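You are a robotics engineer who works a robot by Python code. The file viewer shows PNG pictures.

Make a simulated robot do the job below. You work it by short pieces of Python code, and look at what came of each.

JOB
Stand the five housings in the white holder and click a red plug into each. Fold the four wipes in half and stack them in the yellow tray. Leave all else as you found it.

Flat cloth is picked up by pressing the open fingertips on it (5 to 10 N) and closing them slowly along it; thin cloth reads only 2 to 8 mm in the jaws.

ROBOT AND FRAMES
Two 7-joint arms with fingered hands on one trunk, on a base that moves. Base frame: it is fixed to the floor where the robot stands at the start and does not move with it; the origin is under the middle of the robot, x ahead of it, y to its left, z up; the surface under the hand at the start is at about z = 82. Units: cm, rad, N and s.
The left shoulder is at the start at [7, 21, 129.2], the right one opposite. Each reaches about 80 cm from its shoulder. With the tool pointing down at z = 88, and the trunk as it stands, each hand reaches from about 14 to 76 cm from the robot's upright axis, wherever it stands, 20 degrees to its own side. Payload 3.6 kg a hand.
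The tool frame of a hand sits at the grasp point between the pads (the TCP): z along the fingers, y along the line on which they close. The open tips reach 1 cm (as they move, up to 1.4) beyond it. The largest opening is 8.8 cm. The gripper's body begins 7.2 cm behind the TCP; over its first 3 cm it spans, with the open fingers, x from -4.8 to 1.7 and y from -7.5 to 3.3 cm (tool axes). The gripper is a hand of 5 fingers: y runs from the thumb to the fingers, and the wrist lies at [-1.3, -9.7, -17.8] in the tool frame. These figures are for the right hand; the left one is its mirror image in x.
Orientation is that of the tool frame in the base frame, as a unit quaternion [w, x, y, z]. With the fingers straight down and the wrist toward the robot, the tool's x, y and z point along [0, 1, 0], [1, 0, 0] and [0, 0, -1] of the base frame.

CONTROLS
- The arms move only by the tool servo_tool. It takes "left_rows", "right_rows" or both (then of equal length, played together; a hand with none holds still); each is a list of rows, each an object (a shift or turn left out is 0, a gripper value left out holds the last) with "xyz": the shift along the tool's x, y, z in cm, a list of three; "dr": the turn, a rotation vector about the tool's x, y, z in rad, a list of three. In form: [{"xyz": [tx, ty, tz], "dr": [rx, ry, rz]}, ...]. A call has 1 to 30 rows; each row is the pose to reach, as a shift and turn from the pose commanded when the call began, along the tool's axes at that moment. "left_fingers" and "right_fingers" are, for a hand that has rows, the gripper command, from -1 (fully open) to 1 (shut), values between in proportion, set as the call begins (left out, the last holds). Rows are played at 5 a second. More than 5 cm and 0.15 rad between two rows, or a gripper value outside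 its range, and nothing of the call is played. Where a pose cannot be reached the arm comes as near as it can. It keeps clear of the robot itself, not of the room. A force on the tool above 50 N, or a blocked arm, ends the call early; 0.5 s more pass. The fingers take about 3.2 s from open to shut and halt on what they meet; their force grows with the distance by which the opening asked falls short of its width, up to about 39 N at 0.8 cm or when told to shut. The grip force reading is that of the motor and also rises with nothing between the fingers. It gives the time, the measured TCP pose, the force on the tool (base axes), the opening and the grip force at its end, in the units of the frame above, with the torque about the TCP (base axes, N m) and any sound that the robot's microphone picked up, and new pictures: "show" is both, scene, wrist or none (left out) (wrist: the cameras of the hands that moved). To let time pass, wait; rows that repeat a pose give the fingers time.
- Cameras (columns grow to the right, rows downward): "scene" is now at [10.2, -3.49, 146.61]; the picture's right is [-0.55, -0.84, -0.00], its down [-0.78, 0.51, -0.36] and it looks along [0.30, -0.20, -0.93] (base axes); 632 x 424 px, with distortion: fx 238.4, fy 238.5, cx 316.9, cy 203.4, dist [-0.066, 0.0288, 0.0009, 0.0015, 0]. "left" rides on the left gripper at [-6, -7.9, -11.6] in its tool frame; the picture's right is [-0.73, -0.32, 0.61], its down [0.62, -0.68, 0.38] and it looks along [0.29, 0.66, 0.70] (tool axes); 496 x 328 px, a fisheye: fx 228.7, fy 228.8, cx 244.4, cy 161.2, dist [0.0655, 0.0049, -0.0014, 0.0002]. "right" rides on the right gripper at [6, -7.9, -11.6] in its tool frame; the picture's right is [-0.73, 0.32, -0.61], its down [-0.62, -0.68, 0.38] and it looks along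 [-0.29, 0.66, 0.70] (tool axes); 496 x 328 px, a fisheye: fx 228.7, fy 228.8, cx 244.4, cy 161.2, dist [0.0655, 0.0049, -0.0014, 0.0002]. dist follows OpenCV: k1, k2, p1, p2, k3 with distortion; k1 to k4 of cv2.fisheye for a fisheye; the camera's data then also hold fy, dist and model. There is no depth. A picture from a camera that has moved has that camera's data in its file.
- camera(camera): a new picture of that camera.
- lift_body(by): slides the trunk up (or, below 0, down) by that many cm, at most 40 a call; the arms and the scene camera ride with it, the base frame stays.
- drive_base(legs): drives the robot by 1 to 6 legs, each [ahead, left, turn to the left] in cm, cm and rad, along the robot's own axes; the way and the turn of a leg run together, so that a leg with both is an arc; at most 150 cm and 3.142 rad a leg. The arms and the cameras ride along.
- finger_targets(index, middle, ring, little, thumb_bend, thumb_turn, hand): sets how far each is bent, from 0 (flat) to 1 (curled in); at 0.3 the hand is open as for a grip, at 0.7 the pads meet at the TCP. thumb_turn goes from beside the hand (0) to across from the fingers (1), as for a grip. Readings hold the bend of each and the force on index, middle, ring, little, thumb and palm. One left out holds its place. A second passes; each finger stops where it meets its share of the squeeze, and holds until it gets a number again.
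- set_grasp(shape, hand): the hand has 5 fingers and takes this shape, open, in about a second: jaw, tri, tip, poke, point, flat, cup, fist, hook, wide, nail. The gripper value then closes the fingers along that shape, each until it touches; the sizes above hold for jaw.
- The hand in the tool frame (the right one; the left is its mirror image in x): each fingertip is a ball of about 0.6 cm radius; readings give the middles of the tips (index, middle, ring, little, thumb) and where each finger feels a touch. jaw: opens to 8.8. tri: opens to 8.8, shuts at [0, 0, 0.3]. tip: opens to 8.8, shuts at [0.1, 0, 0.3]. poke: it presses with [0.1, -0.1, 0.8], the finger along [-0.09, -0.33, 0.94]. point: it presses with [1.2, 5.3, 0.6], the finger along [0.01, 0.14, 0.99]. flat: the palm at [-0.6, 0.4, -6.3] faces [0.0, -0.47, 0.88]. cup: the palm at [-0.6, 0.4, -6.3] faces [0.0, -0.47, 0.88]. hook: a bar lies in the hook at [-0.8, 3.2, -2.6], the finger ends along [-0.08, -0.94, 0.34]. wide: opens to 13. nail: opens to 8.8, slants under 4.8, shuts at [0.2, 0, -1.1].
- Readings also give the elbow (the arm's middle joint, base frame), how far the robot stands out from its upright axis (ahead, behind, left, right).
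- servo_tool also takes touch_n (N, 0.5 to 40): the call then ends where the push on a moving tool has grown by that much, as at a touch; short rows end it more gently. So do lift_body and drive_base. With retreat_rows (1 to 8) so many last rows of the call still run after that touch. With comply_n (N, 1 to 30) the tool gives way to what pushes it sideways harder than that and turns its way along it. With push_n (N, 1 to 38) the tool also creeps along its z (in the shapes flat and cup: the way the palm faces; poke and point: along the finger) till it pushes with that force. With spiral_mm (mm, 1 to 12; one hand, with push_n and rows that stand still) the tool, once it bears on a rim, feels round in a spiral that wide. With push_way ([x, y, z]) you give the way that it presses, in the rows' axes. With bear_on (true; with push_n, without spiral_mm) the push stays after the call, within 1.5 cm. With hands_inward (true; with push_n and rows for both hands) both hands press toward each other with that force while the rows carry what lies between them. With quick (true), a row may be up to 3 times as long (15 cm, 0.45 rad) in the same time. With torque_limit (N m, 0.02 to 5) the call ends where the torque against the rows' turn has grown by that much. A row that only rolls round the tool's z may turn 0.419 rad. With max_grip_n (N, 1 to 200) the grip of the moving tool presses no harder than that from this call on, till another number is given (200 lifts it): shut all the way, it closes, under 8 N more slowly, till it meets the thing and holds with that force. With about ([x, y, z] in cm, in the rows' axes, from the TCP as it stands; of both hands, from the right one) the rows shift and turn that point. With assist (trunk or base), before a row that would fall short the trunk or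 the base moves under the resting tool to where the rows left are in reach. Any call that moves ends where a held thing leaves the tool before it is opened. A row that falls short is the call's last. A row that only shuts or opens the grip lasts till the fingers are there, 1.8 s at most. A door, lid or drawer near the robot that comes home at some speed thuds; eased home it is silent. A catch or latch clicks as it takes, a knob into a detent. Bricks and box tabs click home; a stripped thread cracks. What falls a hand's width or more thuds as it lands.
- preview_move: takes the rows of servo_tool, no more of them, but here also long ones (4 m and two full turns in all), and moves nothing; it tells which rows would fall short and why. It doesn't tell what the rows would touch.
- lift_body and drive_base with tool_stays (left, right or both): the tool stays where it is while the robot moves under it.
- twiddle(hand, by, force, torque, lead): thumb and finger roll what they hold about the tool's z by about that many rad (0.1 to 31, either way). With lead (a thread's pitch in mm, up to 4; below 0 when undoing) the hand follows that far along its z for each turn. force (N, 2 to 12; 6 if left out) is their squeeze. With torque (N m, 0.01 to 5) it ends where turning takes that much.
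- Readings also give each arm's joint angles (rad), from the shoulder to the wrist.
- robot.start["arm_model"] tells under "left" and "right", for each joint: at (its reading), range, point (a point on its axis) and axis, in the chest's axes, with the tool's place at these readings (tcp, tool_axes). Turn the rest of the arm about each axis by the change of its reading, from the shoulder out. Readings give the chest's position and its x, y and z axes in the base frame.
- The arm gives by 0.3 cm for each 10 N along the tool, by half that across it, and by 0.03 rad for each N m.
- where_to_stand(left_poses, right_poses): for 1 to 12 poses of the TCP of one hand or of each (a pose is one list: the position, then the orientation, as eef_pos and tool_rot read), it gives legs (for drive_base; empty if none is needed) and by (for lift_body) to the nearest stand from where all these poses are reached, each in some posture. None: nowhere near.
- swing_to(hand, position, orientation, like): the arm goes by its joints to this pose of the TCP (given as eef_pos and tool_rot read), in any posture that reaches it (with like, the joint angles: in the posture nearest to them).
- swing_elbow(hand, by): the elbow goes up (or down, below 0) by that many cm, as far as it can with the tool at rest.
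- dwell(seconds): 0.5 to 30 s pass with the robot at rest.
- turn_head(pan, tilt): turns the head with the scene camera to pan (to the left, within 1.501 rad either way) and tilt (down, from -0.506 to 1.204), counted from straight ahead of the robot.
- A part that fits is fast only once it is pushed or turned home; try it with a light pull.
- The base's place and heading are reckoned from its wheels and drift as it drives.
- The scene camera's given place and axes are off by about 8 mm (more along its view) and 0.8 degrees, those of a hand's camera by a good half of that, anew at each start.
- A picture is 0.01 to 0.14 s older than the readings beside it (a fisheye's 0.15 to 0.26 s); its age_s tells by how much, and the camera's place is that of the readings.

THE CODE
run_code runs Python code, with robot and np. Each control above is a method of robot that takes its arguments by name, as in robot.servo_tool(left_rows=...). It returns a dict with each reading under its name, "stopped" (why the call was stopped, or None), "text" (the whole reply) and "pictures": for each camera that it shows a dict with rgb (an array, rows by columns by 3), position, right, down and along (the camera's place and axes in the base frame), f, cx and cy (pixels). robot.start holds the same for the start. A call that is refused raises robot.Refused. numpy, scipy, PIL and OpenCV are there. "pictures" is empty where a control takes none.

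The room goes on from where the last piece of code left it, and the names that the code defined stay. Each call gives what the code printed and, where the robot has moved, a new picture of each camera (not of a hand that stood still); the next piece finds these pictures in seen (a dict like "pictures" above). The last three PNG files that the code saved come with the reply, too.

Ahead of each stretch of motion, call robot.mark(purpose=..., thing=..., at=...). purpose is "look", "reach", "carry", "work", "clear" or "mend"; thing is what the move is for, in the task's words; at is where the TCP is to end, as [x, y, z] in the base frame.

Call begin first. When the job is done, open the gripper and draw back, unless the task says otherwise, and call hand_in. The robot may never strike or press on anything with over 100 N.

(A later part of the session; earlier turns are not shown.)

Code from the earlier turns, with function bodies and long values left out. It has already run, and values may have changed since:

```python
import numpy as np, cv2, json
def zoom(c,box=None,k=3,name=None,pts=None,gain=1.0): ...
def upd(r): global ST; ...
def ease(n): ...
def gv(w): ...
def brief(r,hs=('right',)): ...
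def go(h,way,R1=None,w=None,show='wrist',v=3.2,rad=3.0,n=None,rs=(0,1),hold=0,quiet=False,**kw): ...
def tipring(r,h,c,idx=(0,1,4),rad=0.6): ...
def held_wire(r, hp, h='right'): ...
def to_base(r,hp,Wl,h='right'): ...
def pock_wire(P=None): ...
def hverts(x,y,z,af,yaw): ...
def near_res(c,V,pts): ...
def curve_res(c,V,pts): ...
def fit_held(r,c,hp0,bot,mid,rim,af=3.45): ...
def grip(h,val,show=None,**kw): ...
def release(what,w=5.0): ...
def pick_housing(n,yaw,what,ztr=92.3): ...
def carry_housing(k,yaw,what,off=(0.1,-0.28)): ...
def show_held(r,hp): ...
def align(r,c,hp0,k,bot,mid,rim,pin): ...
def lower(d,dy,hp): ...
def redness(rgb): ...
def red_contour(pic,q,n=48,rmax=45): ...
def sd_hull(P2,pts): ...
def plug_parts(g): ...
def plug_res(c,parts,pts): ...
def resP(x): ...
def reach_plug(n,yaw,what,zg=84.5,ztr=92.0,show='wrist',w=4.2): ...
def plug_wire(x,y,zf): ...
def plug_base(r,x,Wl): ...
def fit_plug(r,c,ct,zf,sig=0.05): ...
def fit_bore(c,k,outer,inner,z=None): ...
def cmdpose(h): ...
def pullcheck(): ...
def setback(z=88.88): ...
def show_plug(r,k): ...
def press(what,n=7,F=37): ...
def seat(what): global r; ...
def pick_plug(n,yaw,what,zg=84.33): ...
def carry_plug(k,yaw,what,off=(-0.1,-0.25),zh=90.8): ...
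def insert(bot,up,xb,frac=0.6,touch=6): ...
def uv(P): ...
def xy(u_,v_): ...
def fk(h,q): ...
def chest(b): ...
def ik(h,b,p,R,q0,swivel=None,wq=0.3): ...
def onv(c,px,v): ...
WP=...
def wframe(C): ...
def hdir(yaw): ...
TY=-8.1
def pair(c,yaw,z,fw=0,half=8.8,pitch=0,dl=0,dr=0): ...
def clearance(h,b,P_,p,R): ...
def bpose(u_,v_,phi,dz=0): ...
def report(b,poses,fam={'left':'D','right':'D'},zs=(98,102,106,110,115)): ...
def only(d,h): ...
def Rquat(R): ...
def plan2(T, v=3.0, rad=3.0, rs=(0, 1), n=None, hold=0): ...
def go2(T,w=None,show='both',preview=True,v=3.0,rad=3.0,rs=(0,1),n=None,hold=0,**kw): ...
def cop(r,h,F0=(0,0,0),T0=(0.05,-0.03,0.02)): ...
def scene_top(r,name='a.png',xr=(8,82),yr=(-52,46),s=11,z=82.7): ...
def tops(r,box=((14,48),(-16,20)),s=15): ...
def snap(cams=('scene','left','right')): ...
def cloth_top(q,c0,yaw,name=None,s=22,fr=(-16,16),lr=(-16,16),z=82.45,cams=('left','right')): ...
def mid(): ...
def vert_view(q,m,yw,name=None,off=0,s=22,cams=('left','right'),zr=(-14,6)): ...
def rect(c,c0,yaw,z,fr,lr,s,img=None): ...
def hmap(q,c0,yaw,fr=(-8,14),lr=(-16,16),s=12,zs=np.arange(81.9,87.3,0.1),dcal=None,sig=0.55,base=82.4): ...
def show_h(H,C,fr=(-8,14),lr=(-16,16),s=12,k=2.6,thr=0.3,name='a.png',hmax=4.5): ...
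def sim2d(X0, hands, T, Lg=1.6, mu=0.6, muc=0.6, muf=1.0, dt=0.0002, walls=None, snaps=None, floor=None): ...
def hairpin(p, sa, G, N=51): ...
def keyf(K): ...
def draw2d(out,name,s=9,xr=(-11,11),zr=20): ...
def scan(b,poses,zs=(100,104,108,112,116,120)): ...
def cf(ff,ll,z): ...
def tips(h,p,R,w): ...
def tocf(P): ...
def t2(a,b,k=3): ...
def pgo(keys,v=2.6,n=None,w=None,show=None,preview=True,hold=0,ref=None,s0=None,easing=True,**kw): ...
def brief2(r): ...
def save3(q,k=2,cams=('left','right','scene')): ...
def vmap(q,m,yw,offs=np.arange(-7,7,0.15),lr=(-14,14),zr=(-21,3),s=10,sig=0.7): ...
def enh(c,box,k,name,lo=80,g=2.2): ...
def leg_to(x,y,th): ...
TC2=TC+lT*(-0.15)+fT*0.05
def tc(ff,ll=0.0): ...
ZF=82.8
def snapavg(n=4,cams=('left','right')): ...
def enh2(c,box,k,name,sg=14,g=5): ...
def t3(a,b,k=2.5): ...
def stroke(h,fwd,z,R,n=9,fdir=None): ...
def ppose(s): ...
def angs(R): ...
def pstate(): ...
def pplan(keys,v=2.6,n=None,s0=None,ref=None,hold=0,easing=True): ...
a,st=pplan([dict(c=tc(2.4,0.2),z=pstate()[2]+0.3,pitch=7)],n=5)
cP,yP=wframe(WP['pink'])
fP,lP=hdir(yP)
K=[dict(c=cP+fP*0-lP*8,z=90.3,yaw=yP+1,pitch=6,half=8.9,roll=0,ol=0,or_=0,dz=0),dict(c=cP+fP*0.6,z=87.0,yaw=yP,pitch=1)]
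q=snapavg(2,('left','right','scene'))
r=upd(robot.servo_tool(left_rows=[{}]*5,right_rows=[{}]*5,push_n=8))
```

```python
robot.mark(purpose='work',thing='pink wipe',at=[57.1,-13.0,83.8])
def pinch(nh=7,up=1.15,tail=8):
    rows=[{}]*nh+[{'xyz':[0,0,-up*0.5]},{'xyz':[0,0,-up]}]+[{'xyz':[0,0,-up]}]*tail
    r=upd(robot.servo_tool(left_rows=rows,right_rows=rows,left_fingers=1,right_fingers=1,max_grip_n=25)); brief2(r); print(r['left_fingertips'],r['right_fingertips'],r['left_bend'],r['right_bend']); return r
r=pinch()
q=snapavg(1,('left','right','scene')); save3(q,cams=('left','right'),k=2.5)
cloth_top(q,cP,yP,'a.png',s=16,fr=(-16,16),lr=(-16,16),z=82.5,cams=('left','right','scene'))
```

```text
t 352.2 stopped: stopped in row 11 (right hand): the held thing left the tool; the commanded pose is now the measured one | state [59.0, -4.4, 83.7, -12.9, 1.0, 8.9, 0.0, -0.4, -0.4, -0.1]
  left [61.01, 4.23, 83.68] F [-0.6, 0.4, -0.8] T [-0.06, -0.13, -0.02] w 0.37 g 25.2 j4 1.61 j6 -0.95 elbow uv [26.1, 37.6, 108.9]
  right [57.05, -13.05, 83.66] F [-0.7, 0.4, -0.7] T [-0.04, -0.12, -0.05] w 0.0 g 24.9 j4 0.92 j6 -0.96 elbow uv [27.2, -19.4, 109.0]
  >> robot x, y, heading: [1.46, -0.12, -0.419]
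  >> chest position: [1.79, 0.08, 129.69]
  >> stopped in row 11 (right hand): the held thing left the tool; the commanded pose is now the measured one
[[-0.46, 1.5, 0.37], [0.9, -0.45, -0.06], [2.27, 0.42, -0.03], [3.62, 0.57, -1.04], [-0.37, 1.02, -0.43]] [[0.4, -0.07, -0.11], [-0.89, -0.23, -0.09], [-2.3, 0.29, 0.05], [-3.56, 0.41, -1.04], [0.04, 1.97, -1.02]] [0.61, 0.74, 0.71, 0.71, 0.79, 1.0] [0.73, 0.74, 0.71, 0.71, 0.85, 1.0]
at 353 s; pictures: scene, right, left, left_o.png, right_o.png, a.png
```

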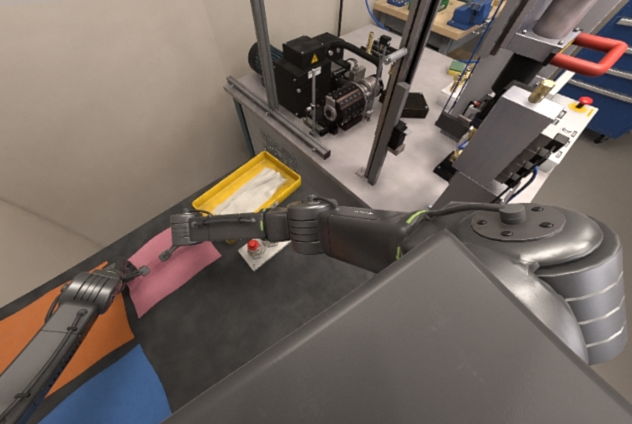

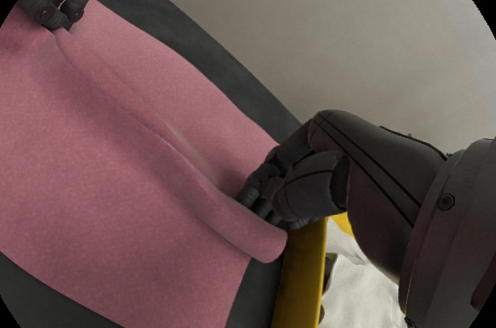

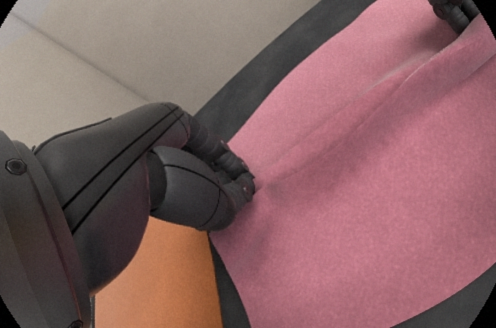

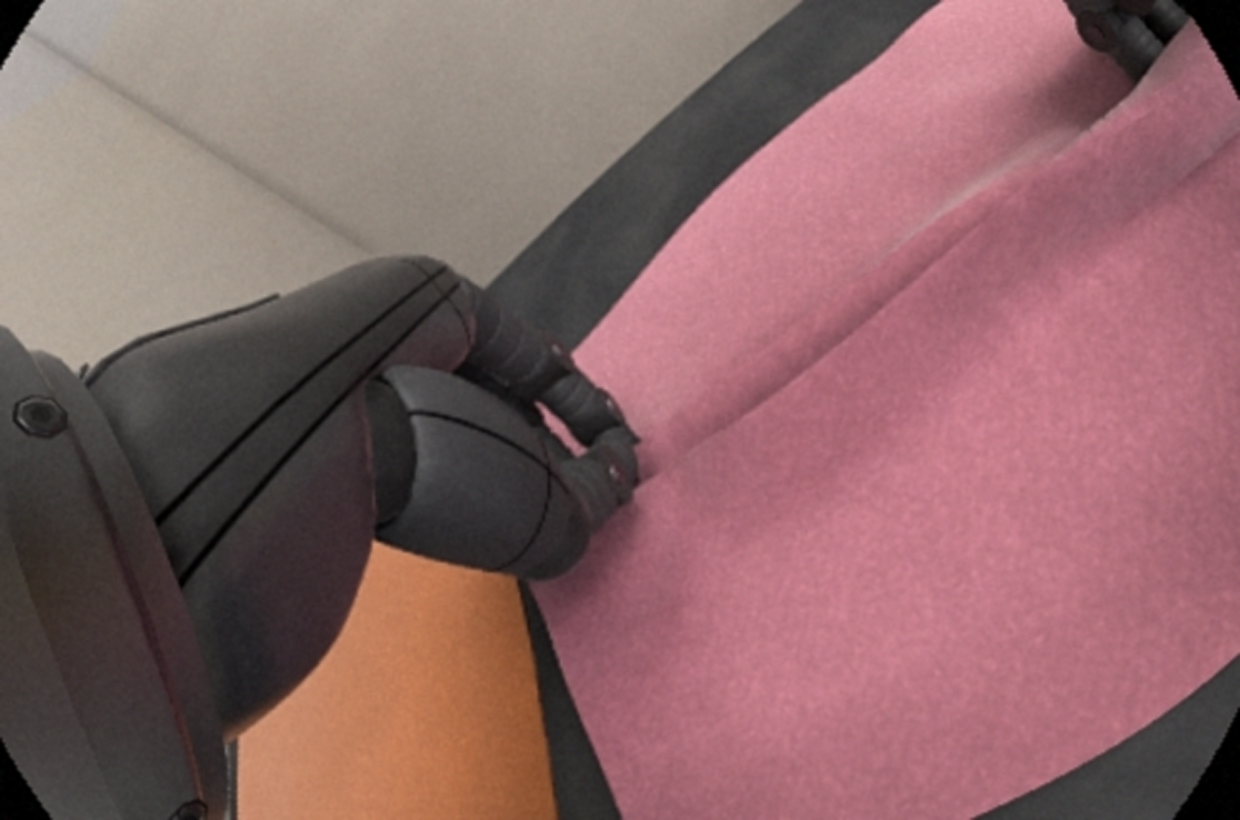

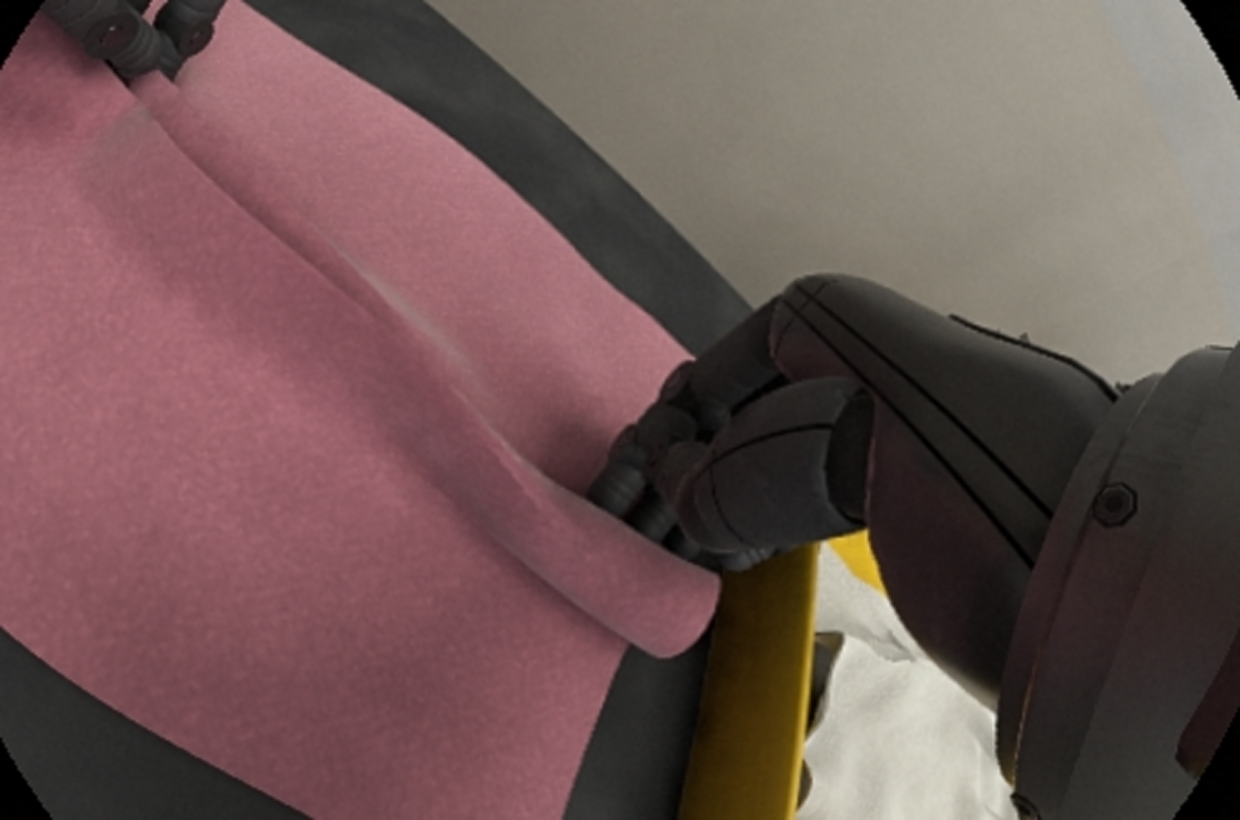

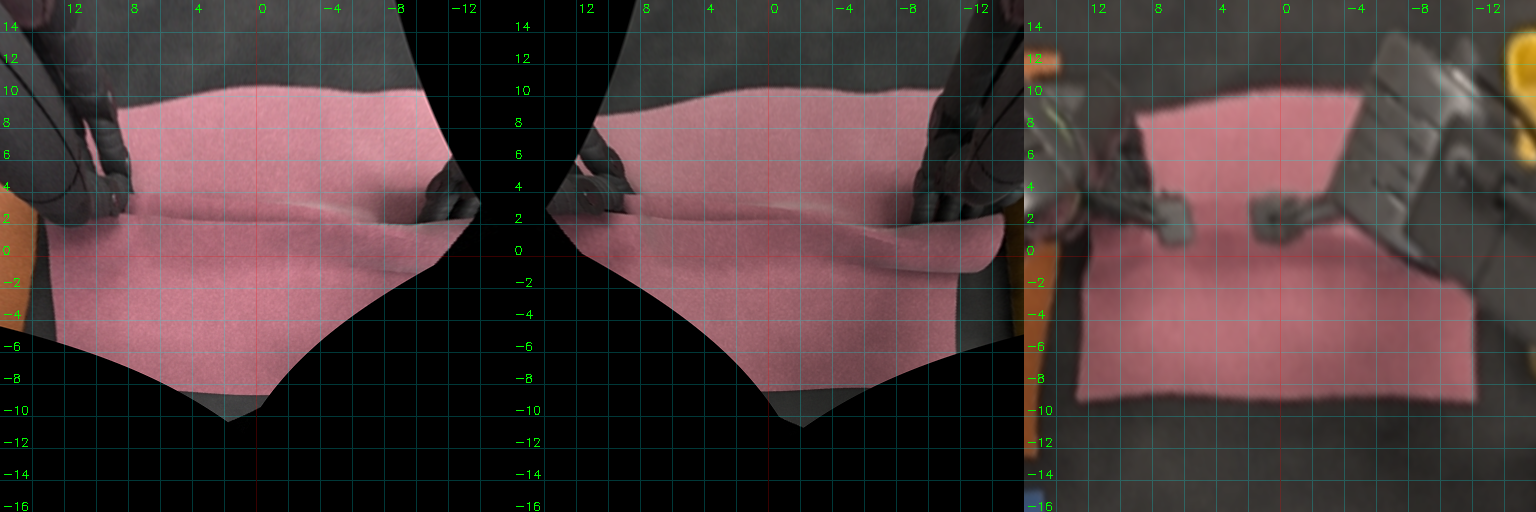

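```python
q=snapavg(6)
zoom(q['pictures']['right'],(0,0,130,90),9,'b.png',gain=1.5); zoom(q['pictures']['left'],(190,130,330,260),8,'c.png',gain=1.3); zoom(q['pictures']['left'],(380,0,496,100),9,'a.png',gain=1.3)
```

```text
at 353 s; pictures: b.png, c.png, a.png
```

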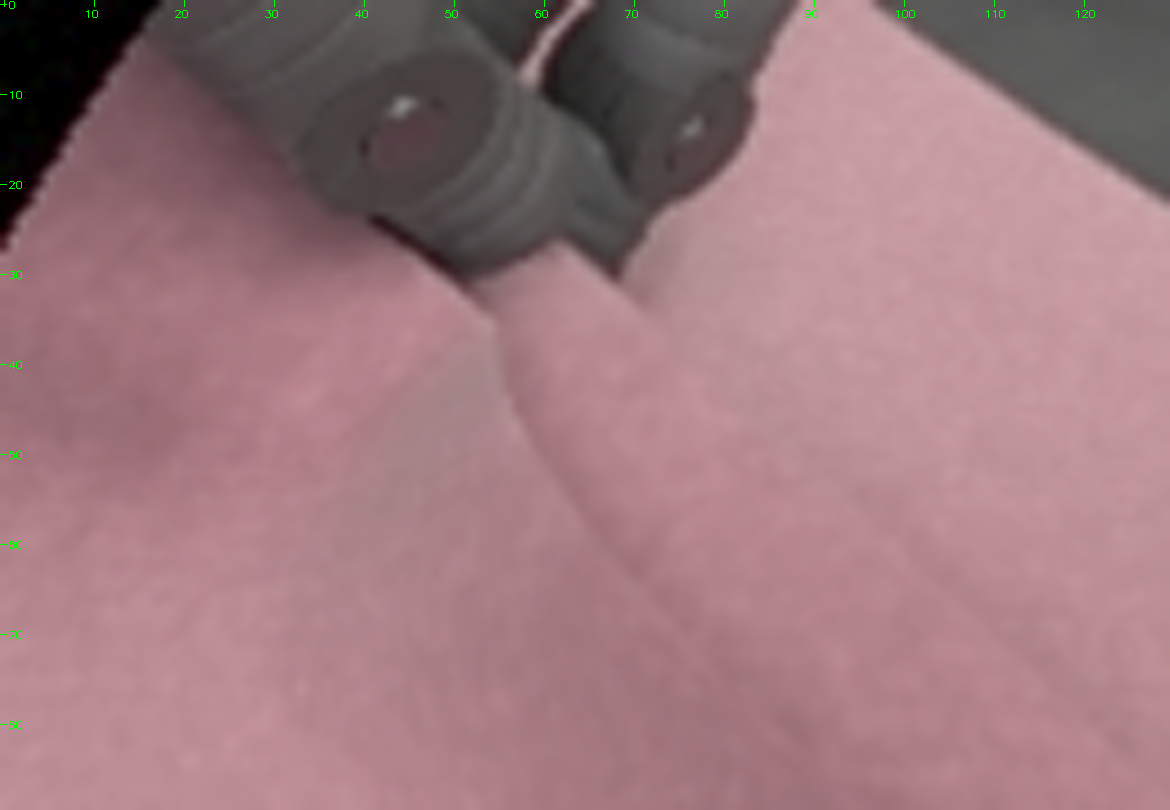

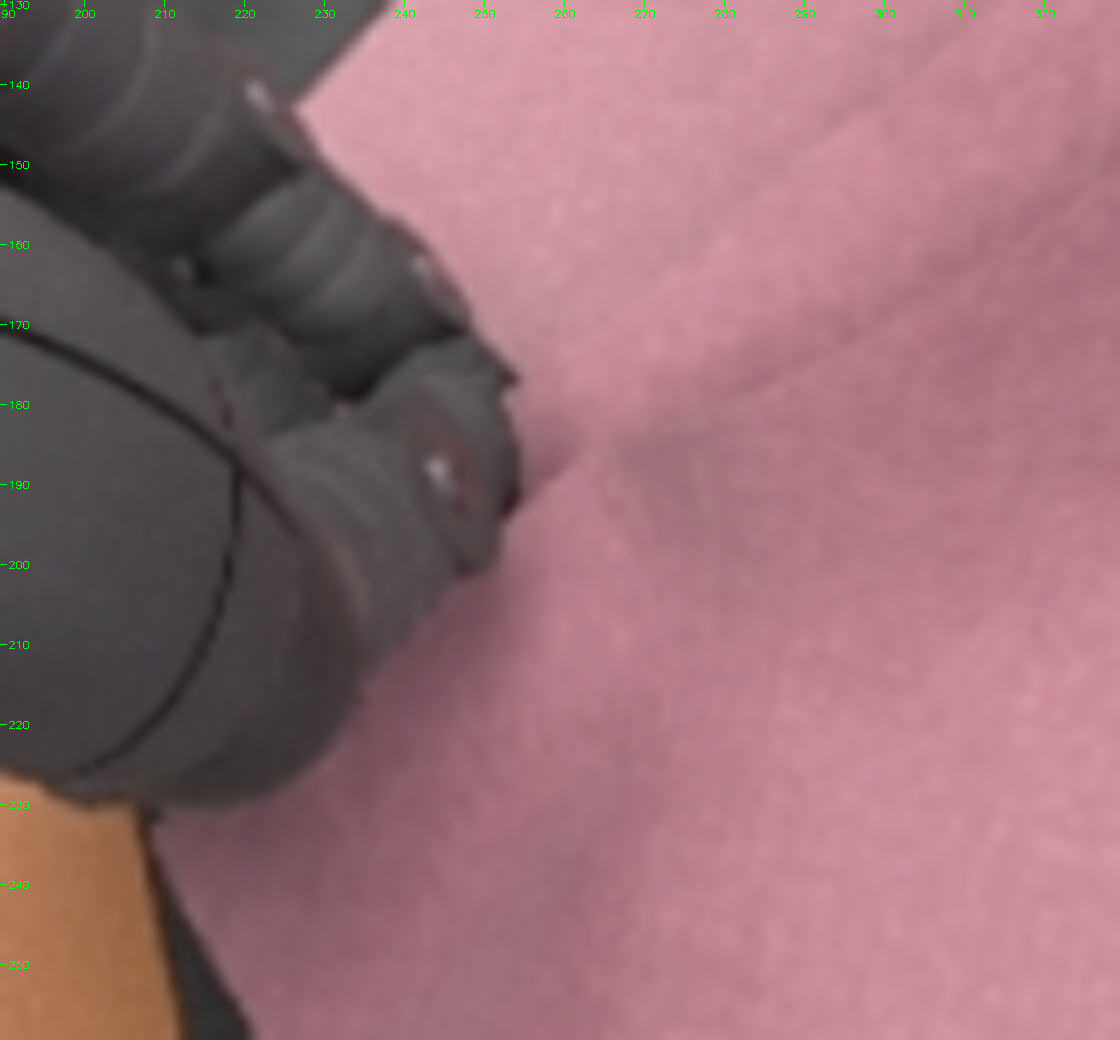

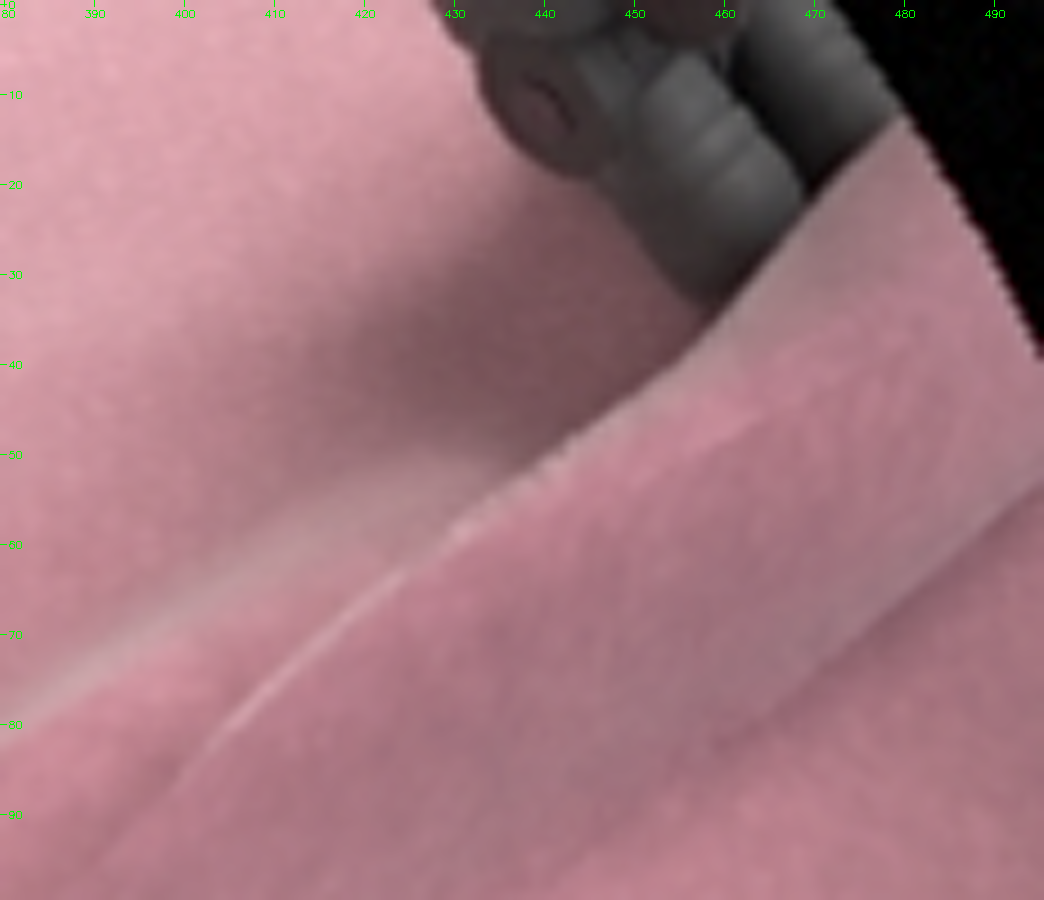

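```python
robot.mark(purpose='mend',thing='pink wipe',at=[56.2,-12.8,87.2])
a,st=pplan([dict(z=85.8),dict(c=cP+fP*0.4-lP*0.1,z=87.2,pitch=1)],n=5,hold=3)
r=upd(robot.servo_tool(**a,left_fingers=gv(5.0),right_fingers=gv(5.0))); brief2(r); print(r['left_fingertips'],r['right_fingertips'])
q=snapavg(3,('left','right','scene')); save3(q,cams=('left','right'),k=2.5)
cloth_top(q,cP,yP,'a.png',s=16,fr=(-16,16),lr=(-16,16),z=82.5,cams=('left','right','scene'))
```

```text
t 354.6 stopped: None | state [58.1, -3.9, 87.2, -12.9, 1.0, 8.9, 0.0, -0.4, -0.4, -0.1]
  left [60.05, 4.71, 87.21] F [-0.5, 0.5, -0.5] T [-0.05, -0.09, -0.04] w 4.91 g 0.0 j4 1.75 j6 -1.05 elbow uv [25.8, 39.4, 110.3]
  right [56.1, -12.56, 87.2] F [-0.2, 0.1, -0.9] T [0.01, -0.1, -0.03] w 4.95 g 0.0 j4 1.12 j6 -1.08 elbow uv [28.9, -22.4, 110.8]
  >> robot x, y, heading: [1.46, -0.12, -0.419]
  >> chest position: [1.83, 0.07, 129.66]
[[-0.5, 3.11, 0.3], [0.83, 3.13, 0.37], [2.34, 3.08, 0.08], [3.58, 3.31, -0.98], [-0.01, -3.23, 0.3]] [[0.56, 3.02, 0.42], [-0.86, 3.09, 0.31], [-2.25, 3.24, -0.04], [-3.54, 3.37, -1.04], [-0.02, -3.17, 0.28]]
at 355 s; pictures: scene, right, left, left_o.png, right_o.png, a.png
```

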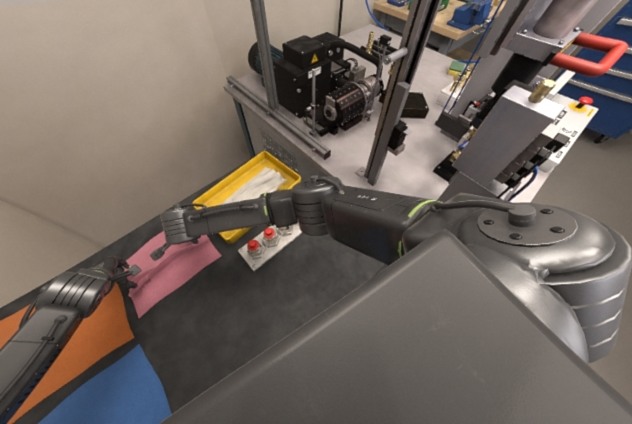

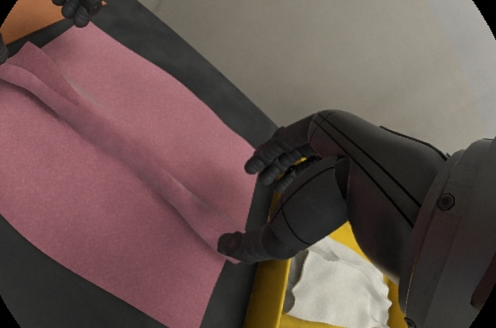

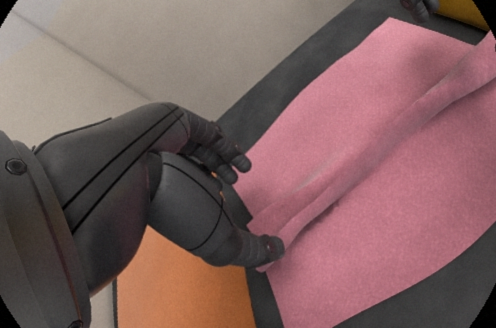

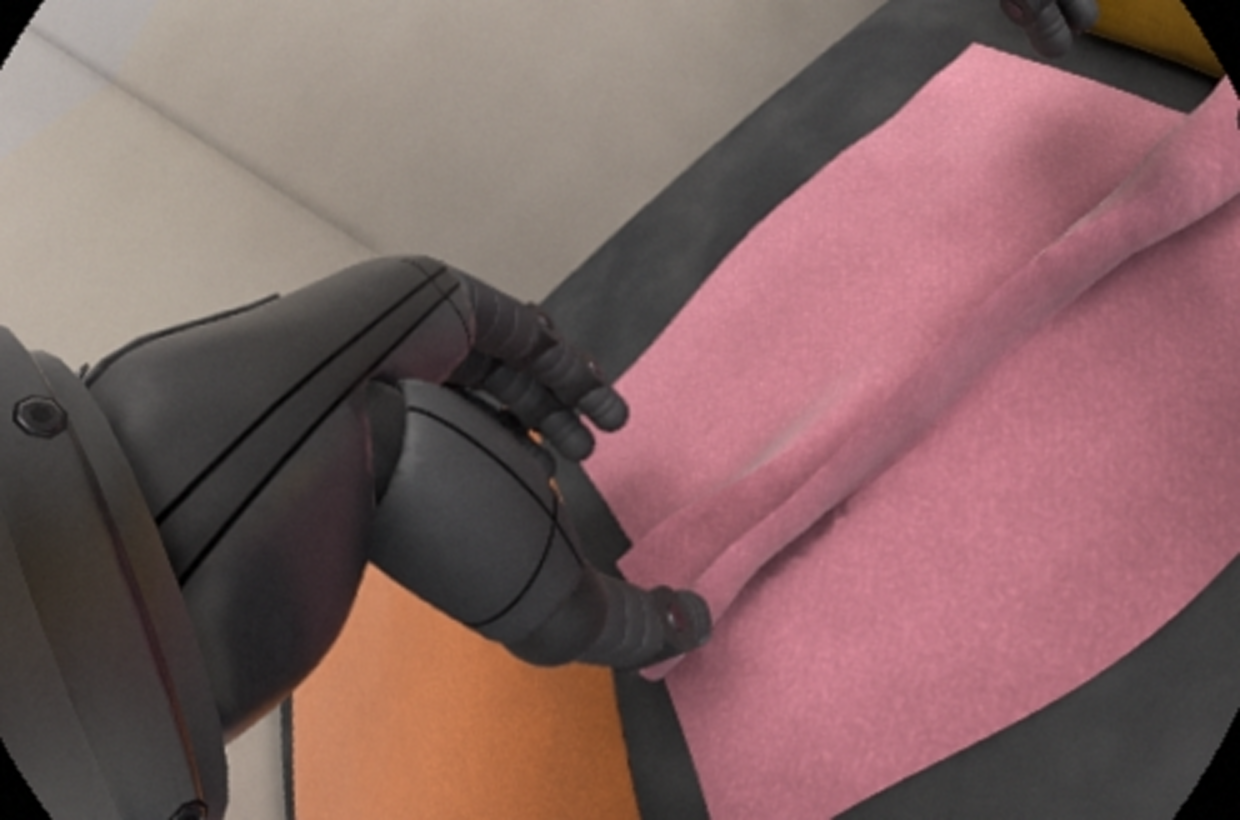

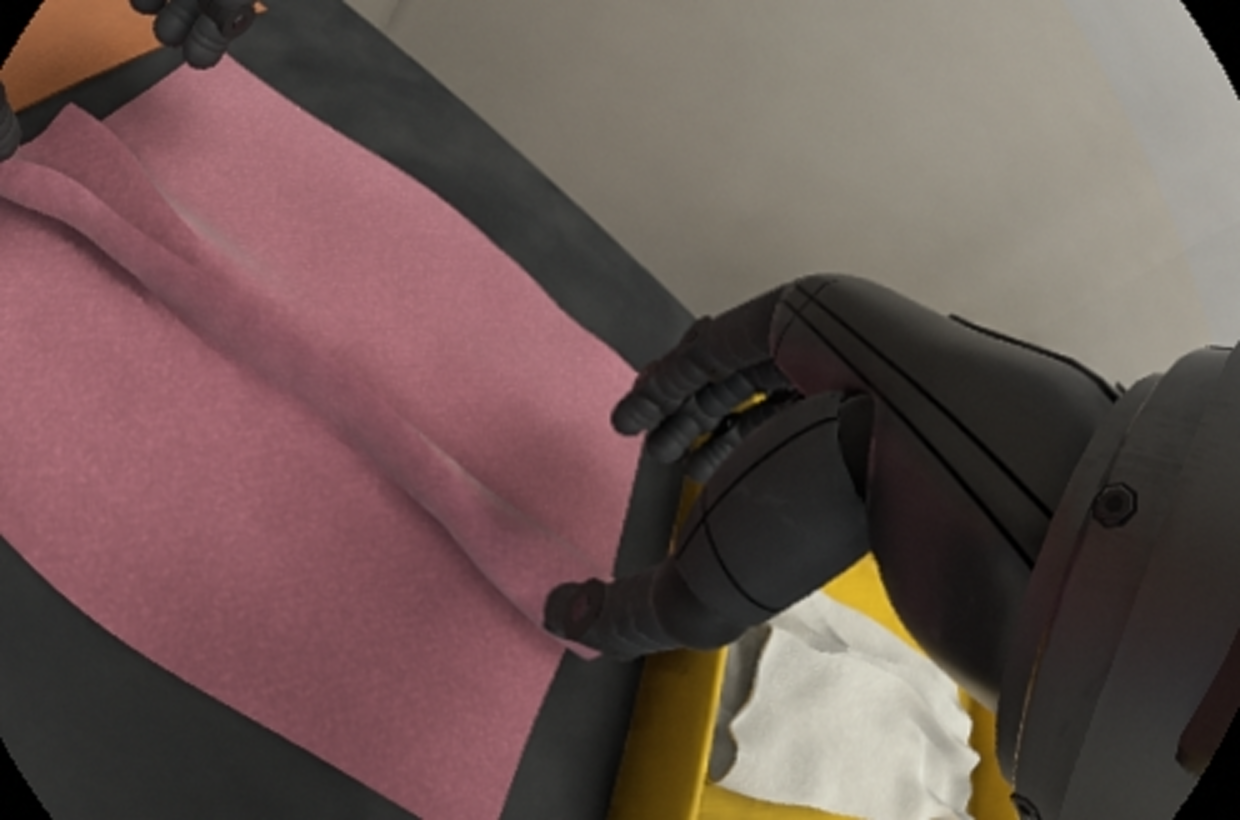

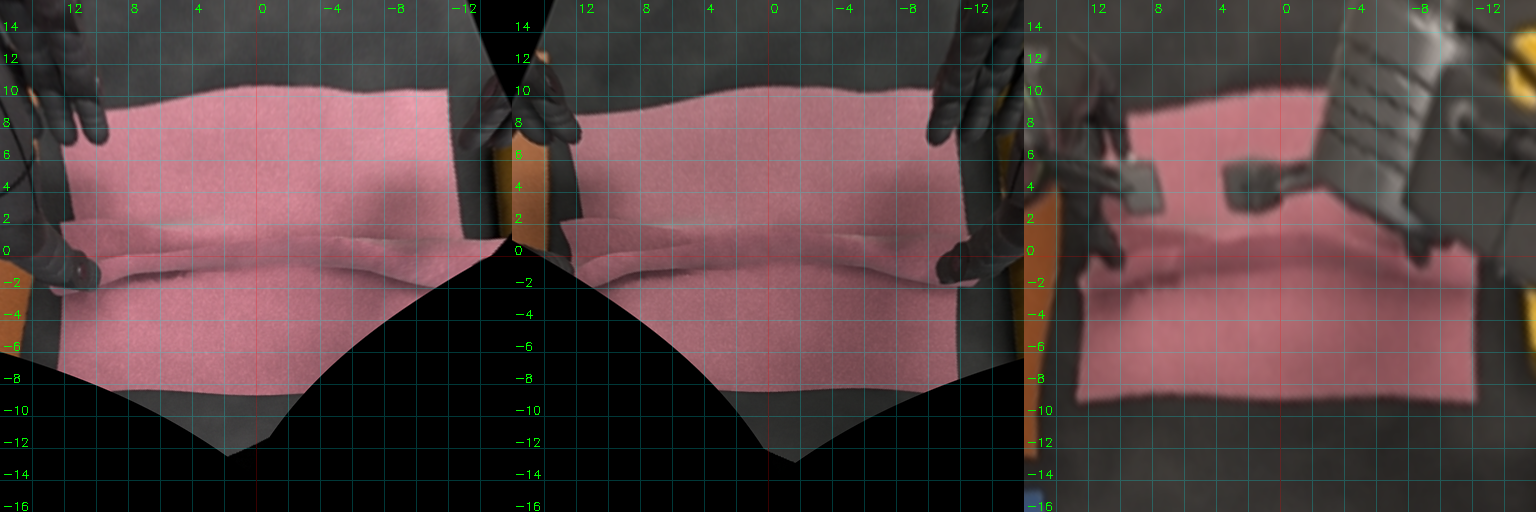

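```python
robot.mark(purpose='reach',thing='pink wipe',at=[float(v) for v in np.r_[cP-fP*0.8-lP*8.9,83.7]])
r=pgo([dict(c=cP-fP*0.55-lP*0.0,z=86.0,yaw=yP-1.0),dict(c=cP-fP*0.6,z=83.62,dz=-0.06,pitch=1,ol=1,or_=1)],v=1.4)
r=upd(robot.servo_tool(left_rows=[{}]*2,right_rows=[{}]*2,left_fingers=1,right_fingers=1,max_grip_n=20)); brief2(r); print(r['left_fingertips'],r['right_fingertips'])
q=snapavg(1,('left','right','scene')); save3(q,cams=('left','right'),k=2.5)
cloth_top(q,cP,yP,'a.png',s=16,fr=(-16,16),lr=(-16,16),z=82.5,cams=('left','right','scene'))
```

```text
t 355.9 stopped: None | state [57.1, -3.6, 83.6, -14.2, 1.0, 8.8, -0.1, 0.8, 0.9, -0.4]
  left [59.27, 5.0, 83.52] F [0.0, 0.3, 0.4] T [-0.01, 0.03, -0.01] w 4.91 g 0.0 j4 1.68 j6 -0.96 elbow uv [24.9, 38.7, 109.0]
  right [54.94, -12.15, 83.64] F [-0.6, 0.2, -0.2] T [-0.02, -0.09, -0.02] w 4.95 g 0.1 j4 1.05 j6 -1.01 elbow uv [28.5, -21.5, 110.3]
  >> robot x, y, heading: [1.47, -0.12, -0.419]
  >> chest position: [1.81, 0.07, 129.71]
t 358.7 stopped: None | state [57.1, -3.5, 83.7, -14.2, 1.0, 8.9, -0.0, 0.9, 0.9, -0.4]
  left [59.31, 5.04, 83.64] F [0.7, 1.1, 3.3] T [0.0, 0.02, 0.01] w 0.0 g 19.9 j4 1.68 j6 -0.96 elbow uv [24.9, 38.8, 109.0]
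  right [54.96, -12.13, 83.67] F [-0.4, 0.2, 0.3] T [-0.01, -0.07, 0.0] w 0.0 g 19.7 j4 1.05 j6 -1.01 elbow uv [28.5, -21.5, 110.3]
  >> robot x, y, heading: [1.47, -0.12, -0.419]
  >> chest position: [1.79, 0.09, 129.71]
[[-0.65, 0.01, 0.3], [0.65, 0.16, 0.33], [2.37, -0.16, 0.05], [3.57, 0.06, -1.04], [-0.08, -1.08, 0.25]] [[0.56, 0.21, 0.36], [-1.12, 0.22, 0.41], [-2.33, -0.11, -0.11], [-3.58, -0.06, -0.98], [0.01, -0.58, 0.28]]
at 359 s; pictures: scene, right, left, left_o.png, right_o.png, a.png
```

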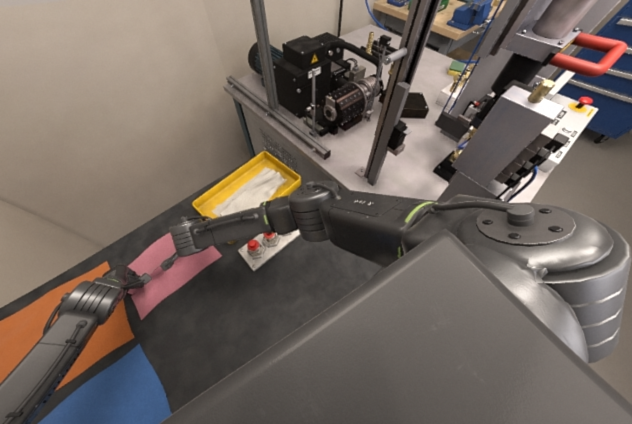

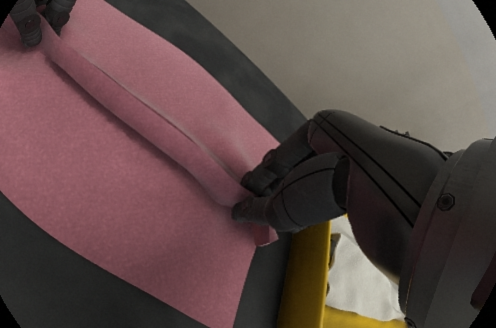

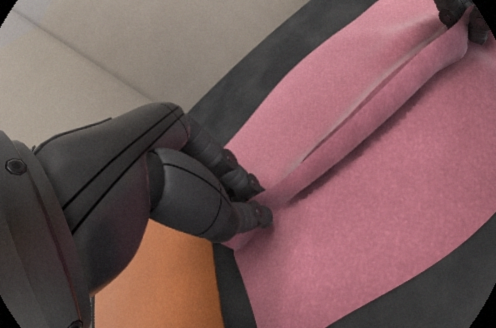

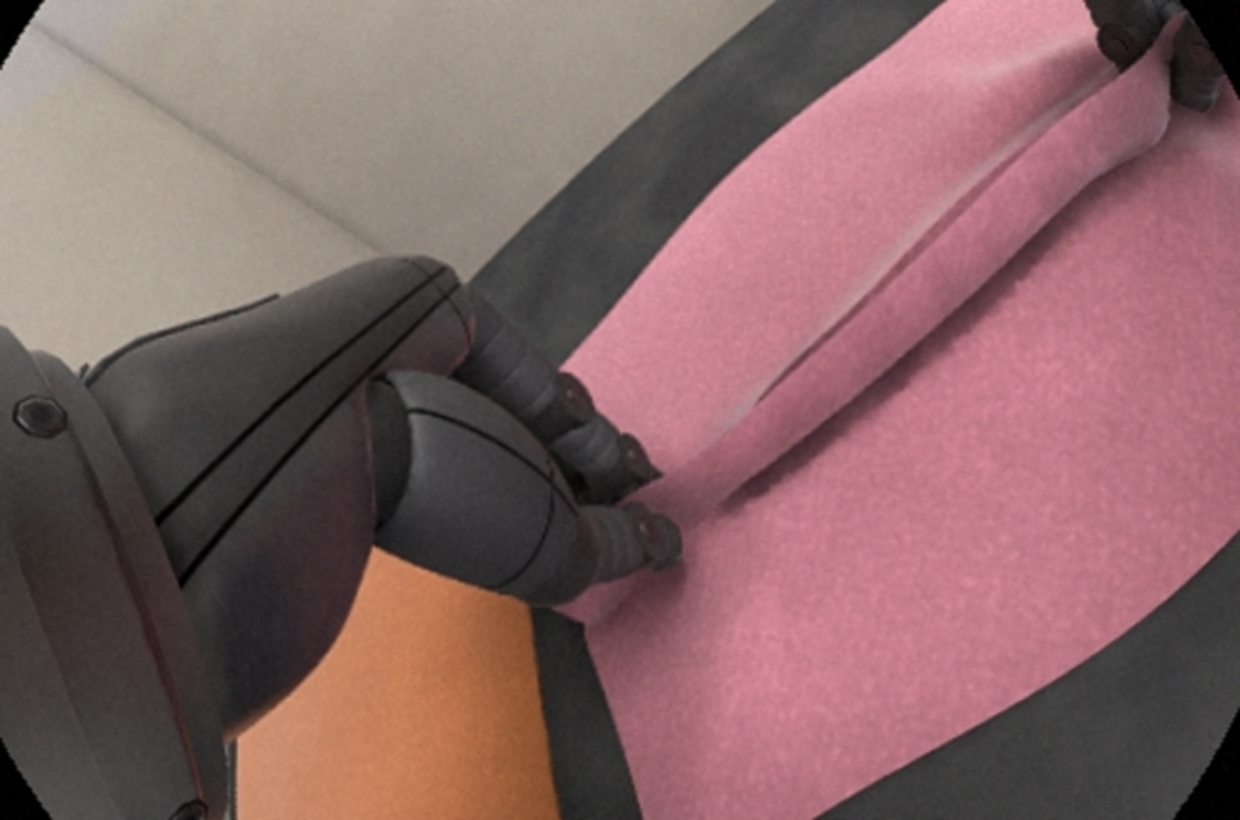

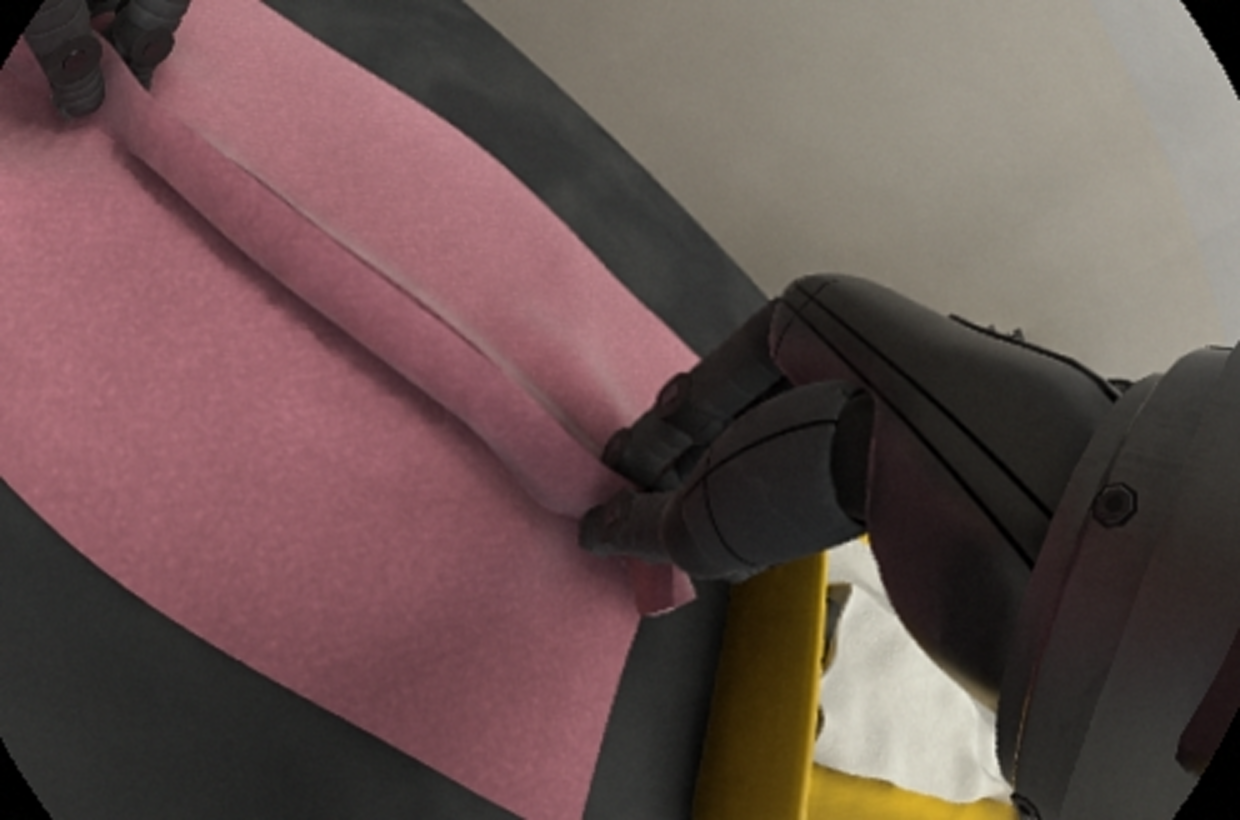

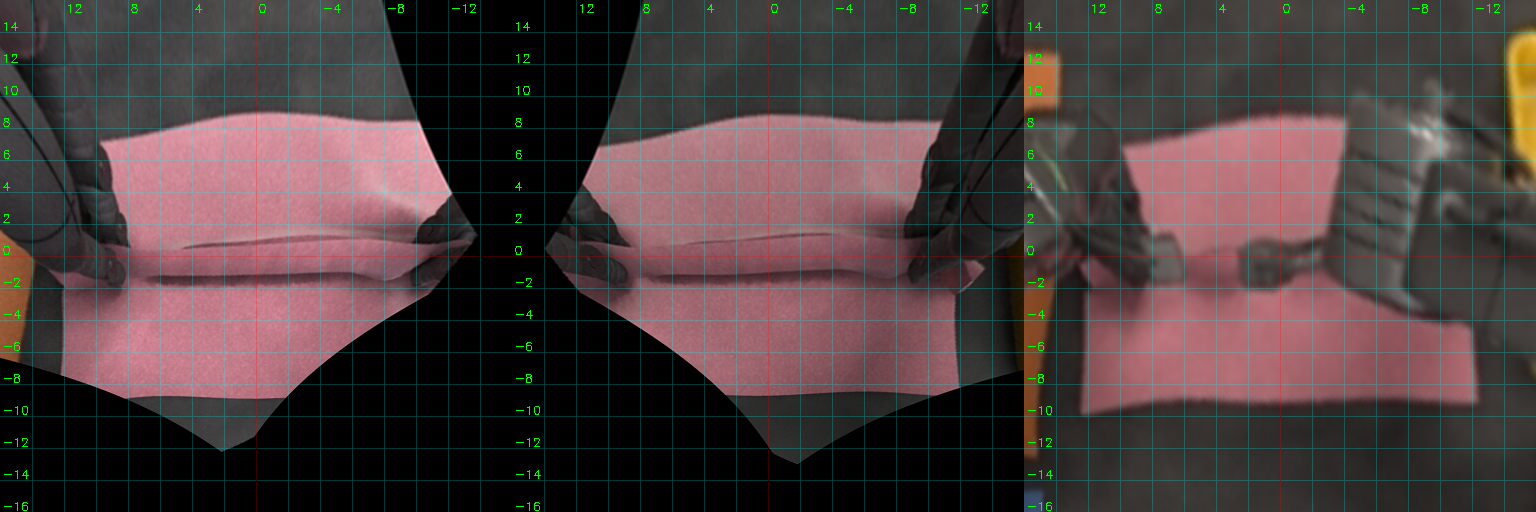

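```python
robot.mark(purpose='carry',thing='pink wipe',at=[float(v) for v in np.r_[tc(7.5,-9.2),ZF+13]])
K=[dict(c=cP-fP*0.3-lP*0.5,z=91,pitch=6,half=9.0,roll=0,ol=0,or_=0),dict(c=cP+fP*1.5-lP*6,z=97.5,pitch=13),dict(c=tc(6.5,9),z=97.8,pitch=15,yaw=TY-1),dict(c=tc(7.5,-0.5),z=ZF+13.5,pitch=16,yaw=TY,dz=0)]
r=pgo(K,v=3.2)
q=snapavg(2,('left','right','scene')); save3(q,cams=('left','right'),k=2)
m,yw,hf=mid(); vert_view(q,m,yw,'c.png',off=0,s=17,zr=(-14,5),cams=('left','right','scene'))
```

```text
t 363.4 stopped: None | state [61.3, -35.7, 96.2, -8.0, 16.2, 9.1, 0.1, -0.0, -0.1, 0.3]
  left [62.61, -26.7, 96.34] F [-0.6, -1.0, -0.4] T [-0.05, -0.03, -0.01] w 0.0 g 19.6 j4 1.09 j6 -1.25 elbow uv [35.2, 12.7, 110.7]
  right [60.07, -44.69, 96.12] F [-0.2, 1.8, -1.2] T [0.0, -0.11, -0.04] w 0.0 g 19.8 j4 1.06 j6 -0.45 elbow uv [27.3, -39.0, 118.6]
  >> robot x, y, heading: [1.47, -0.12, -0.419]
  >> chest position: [1.82, -0.23, 129.69]
at 364 s; pictures: scene, right, left, left_o.png, right_o.png, c.png
```

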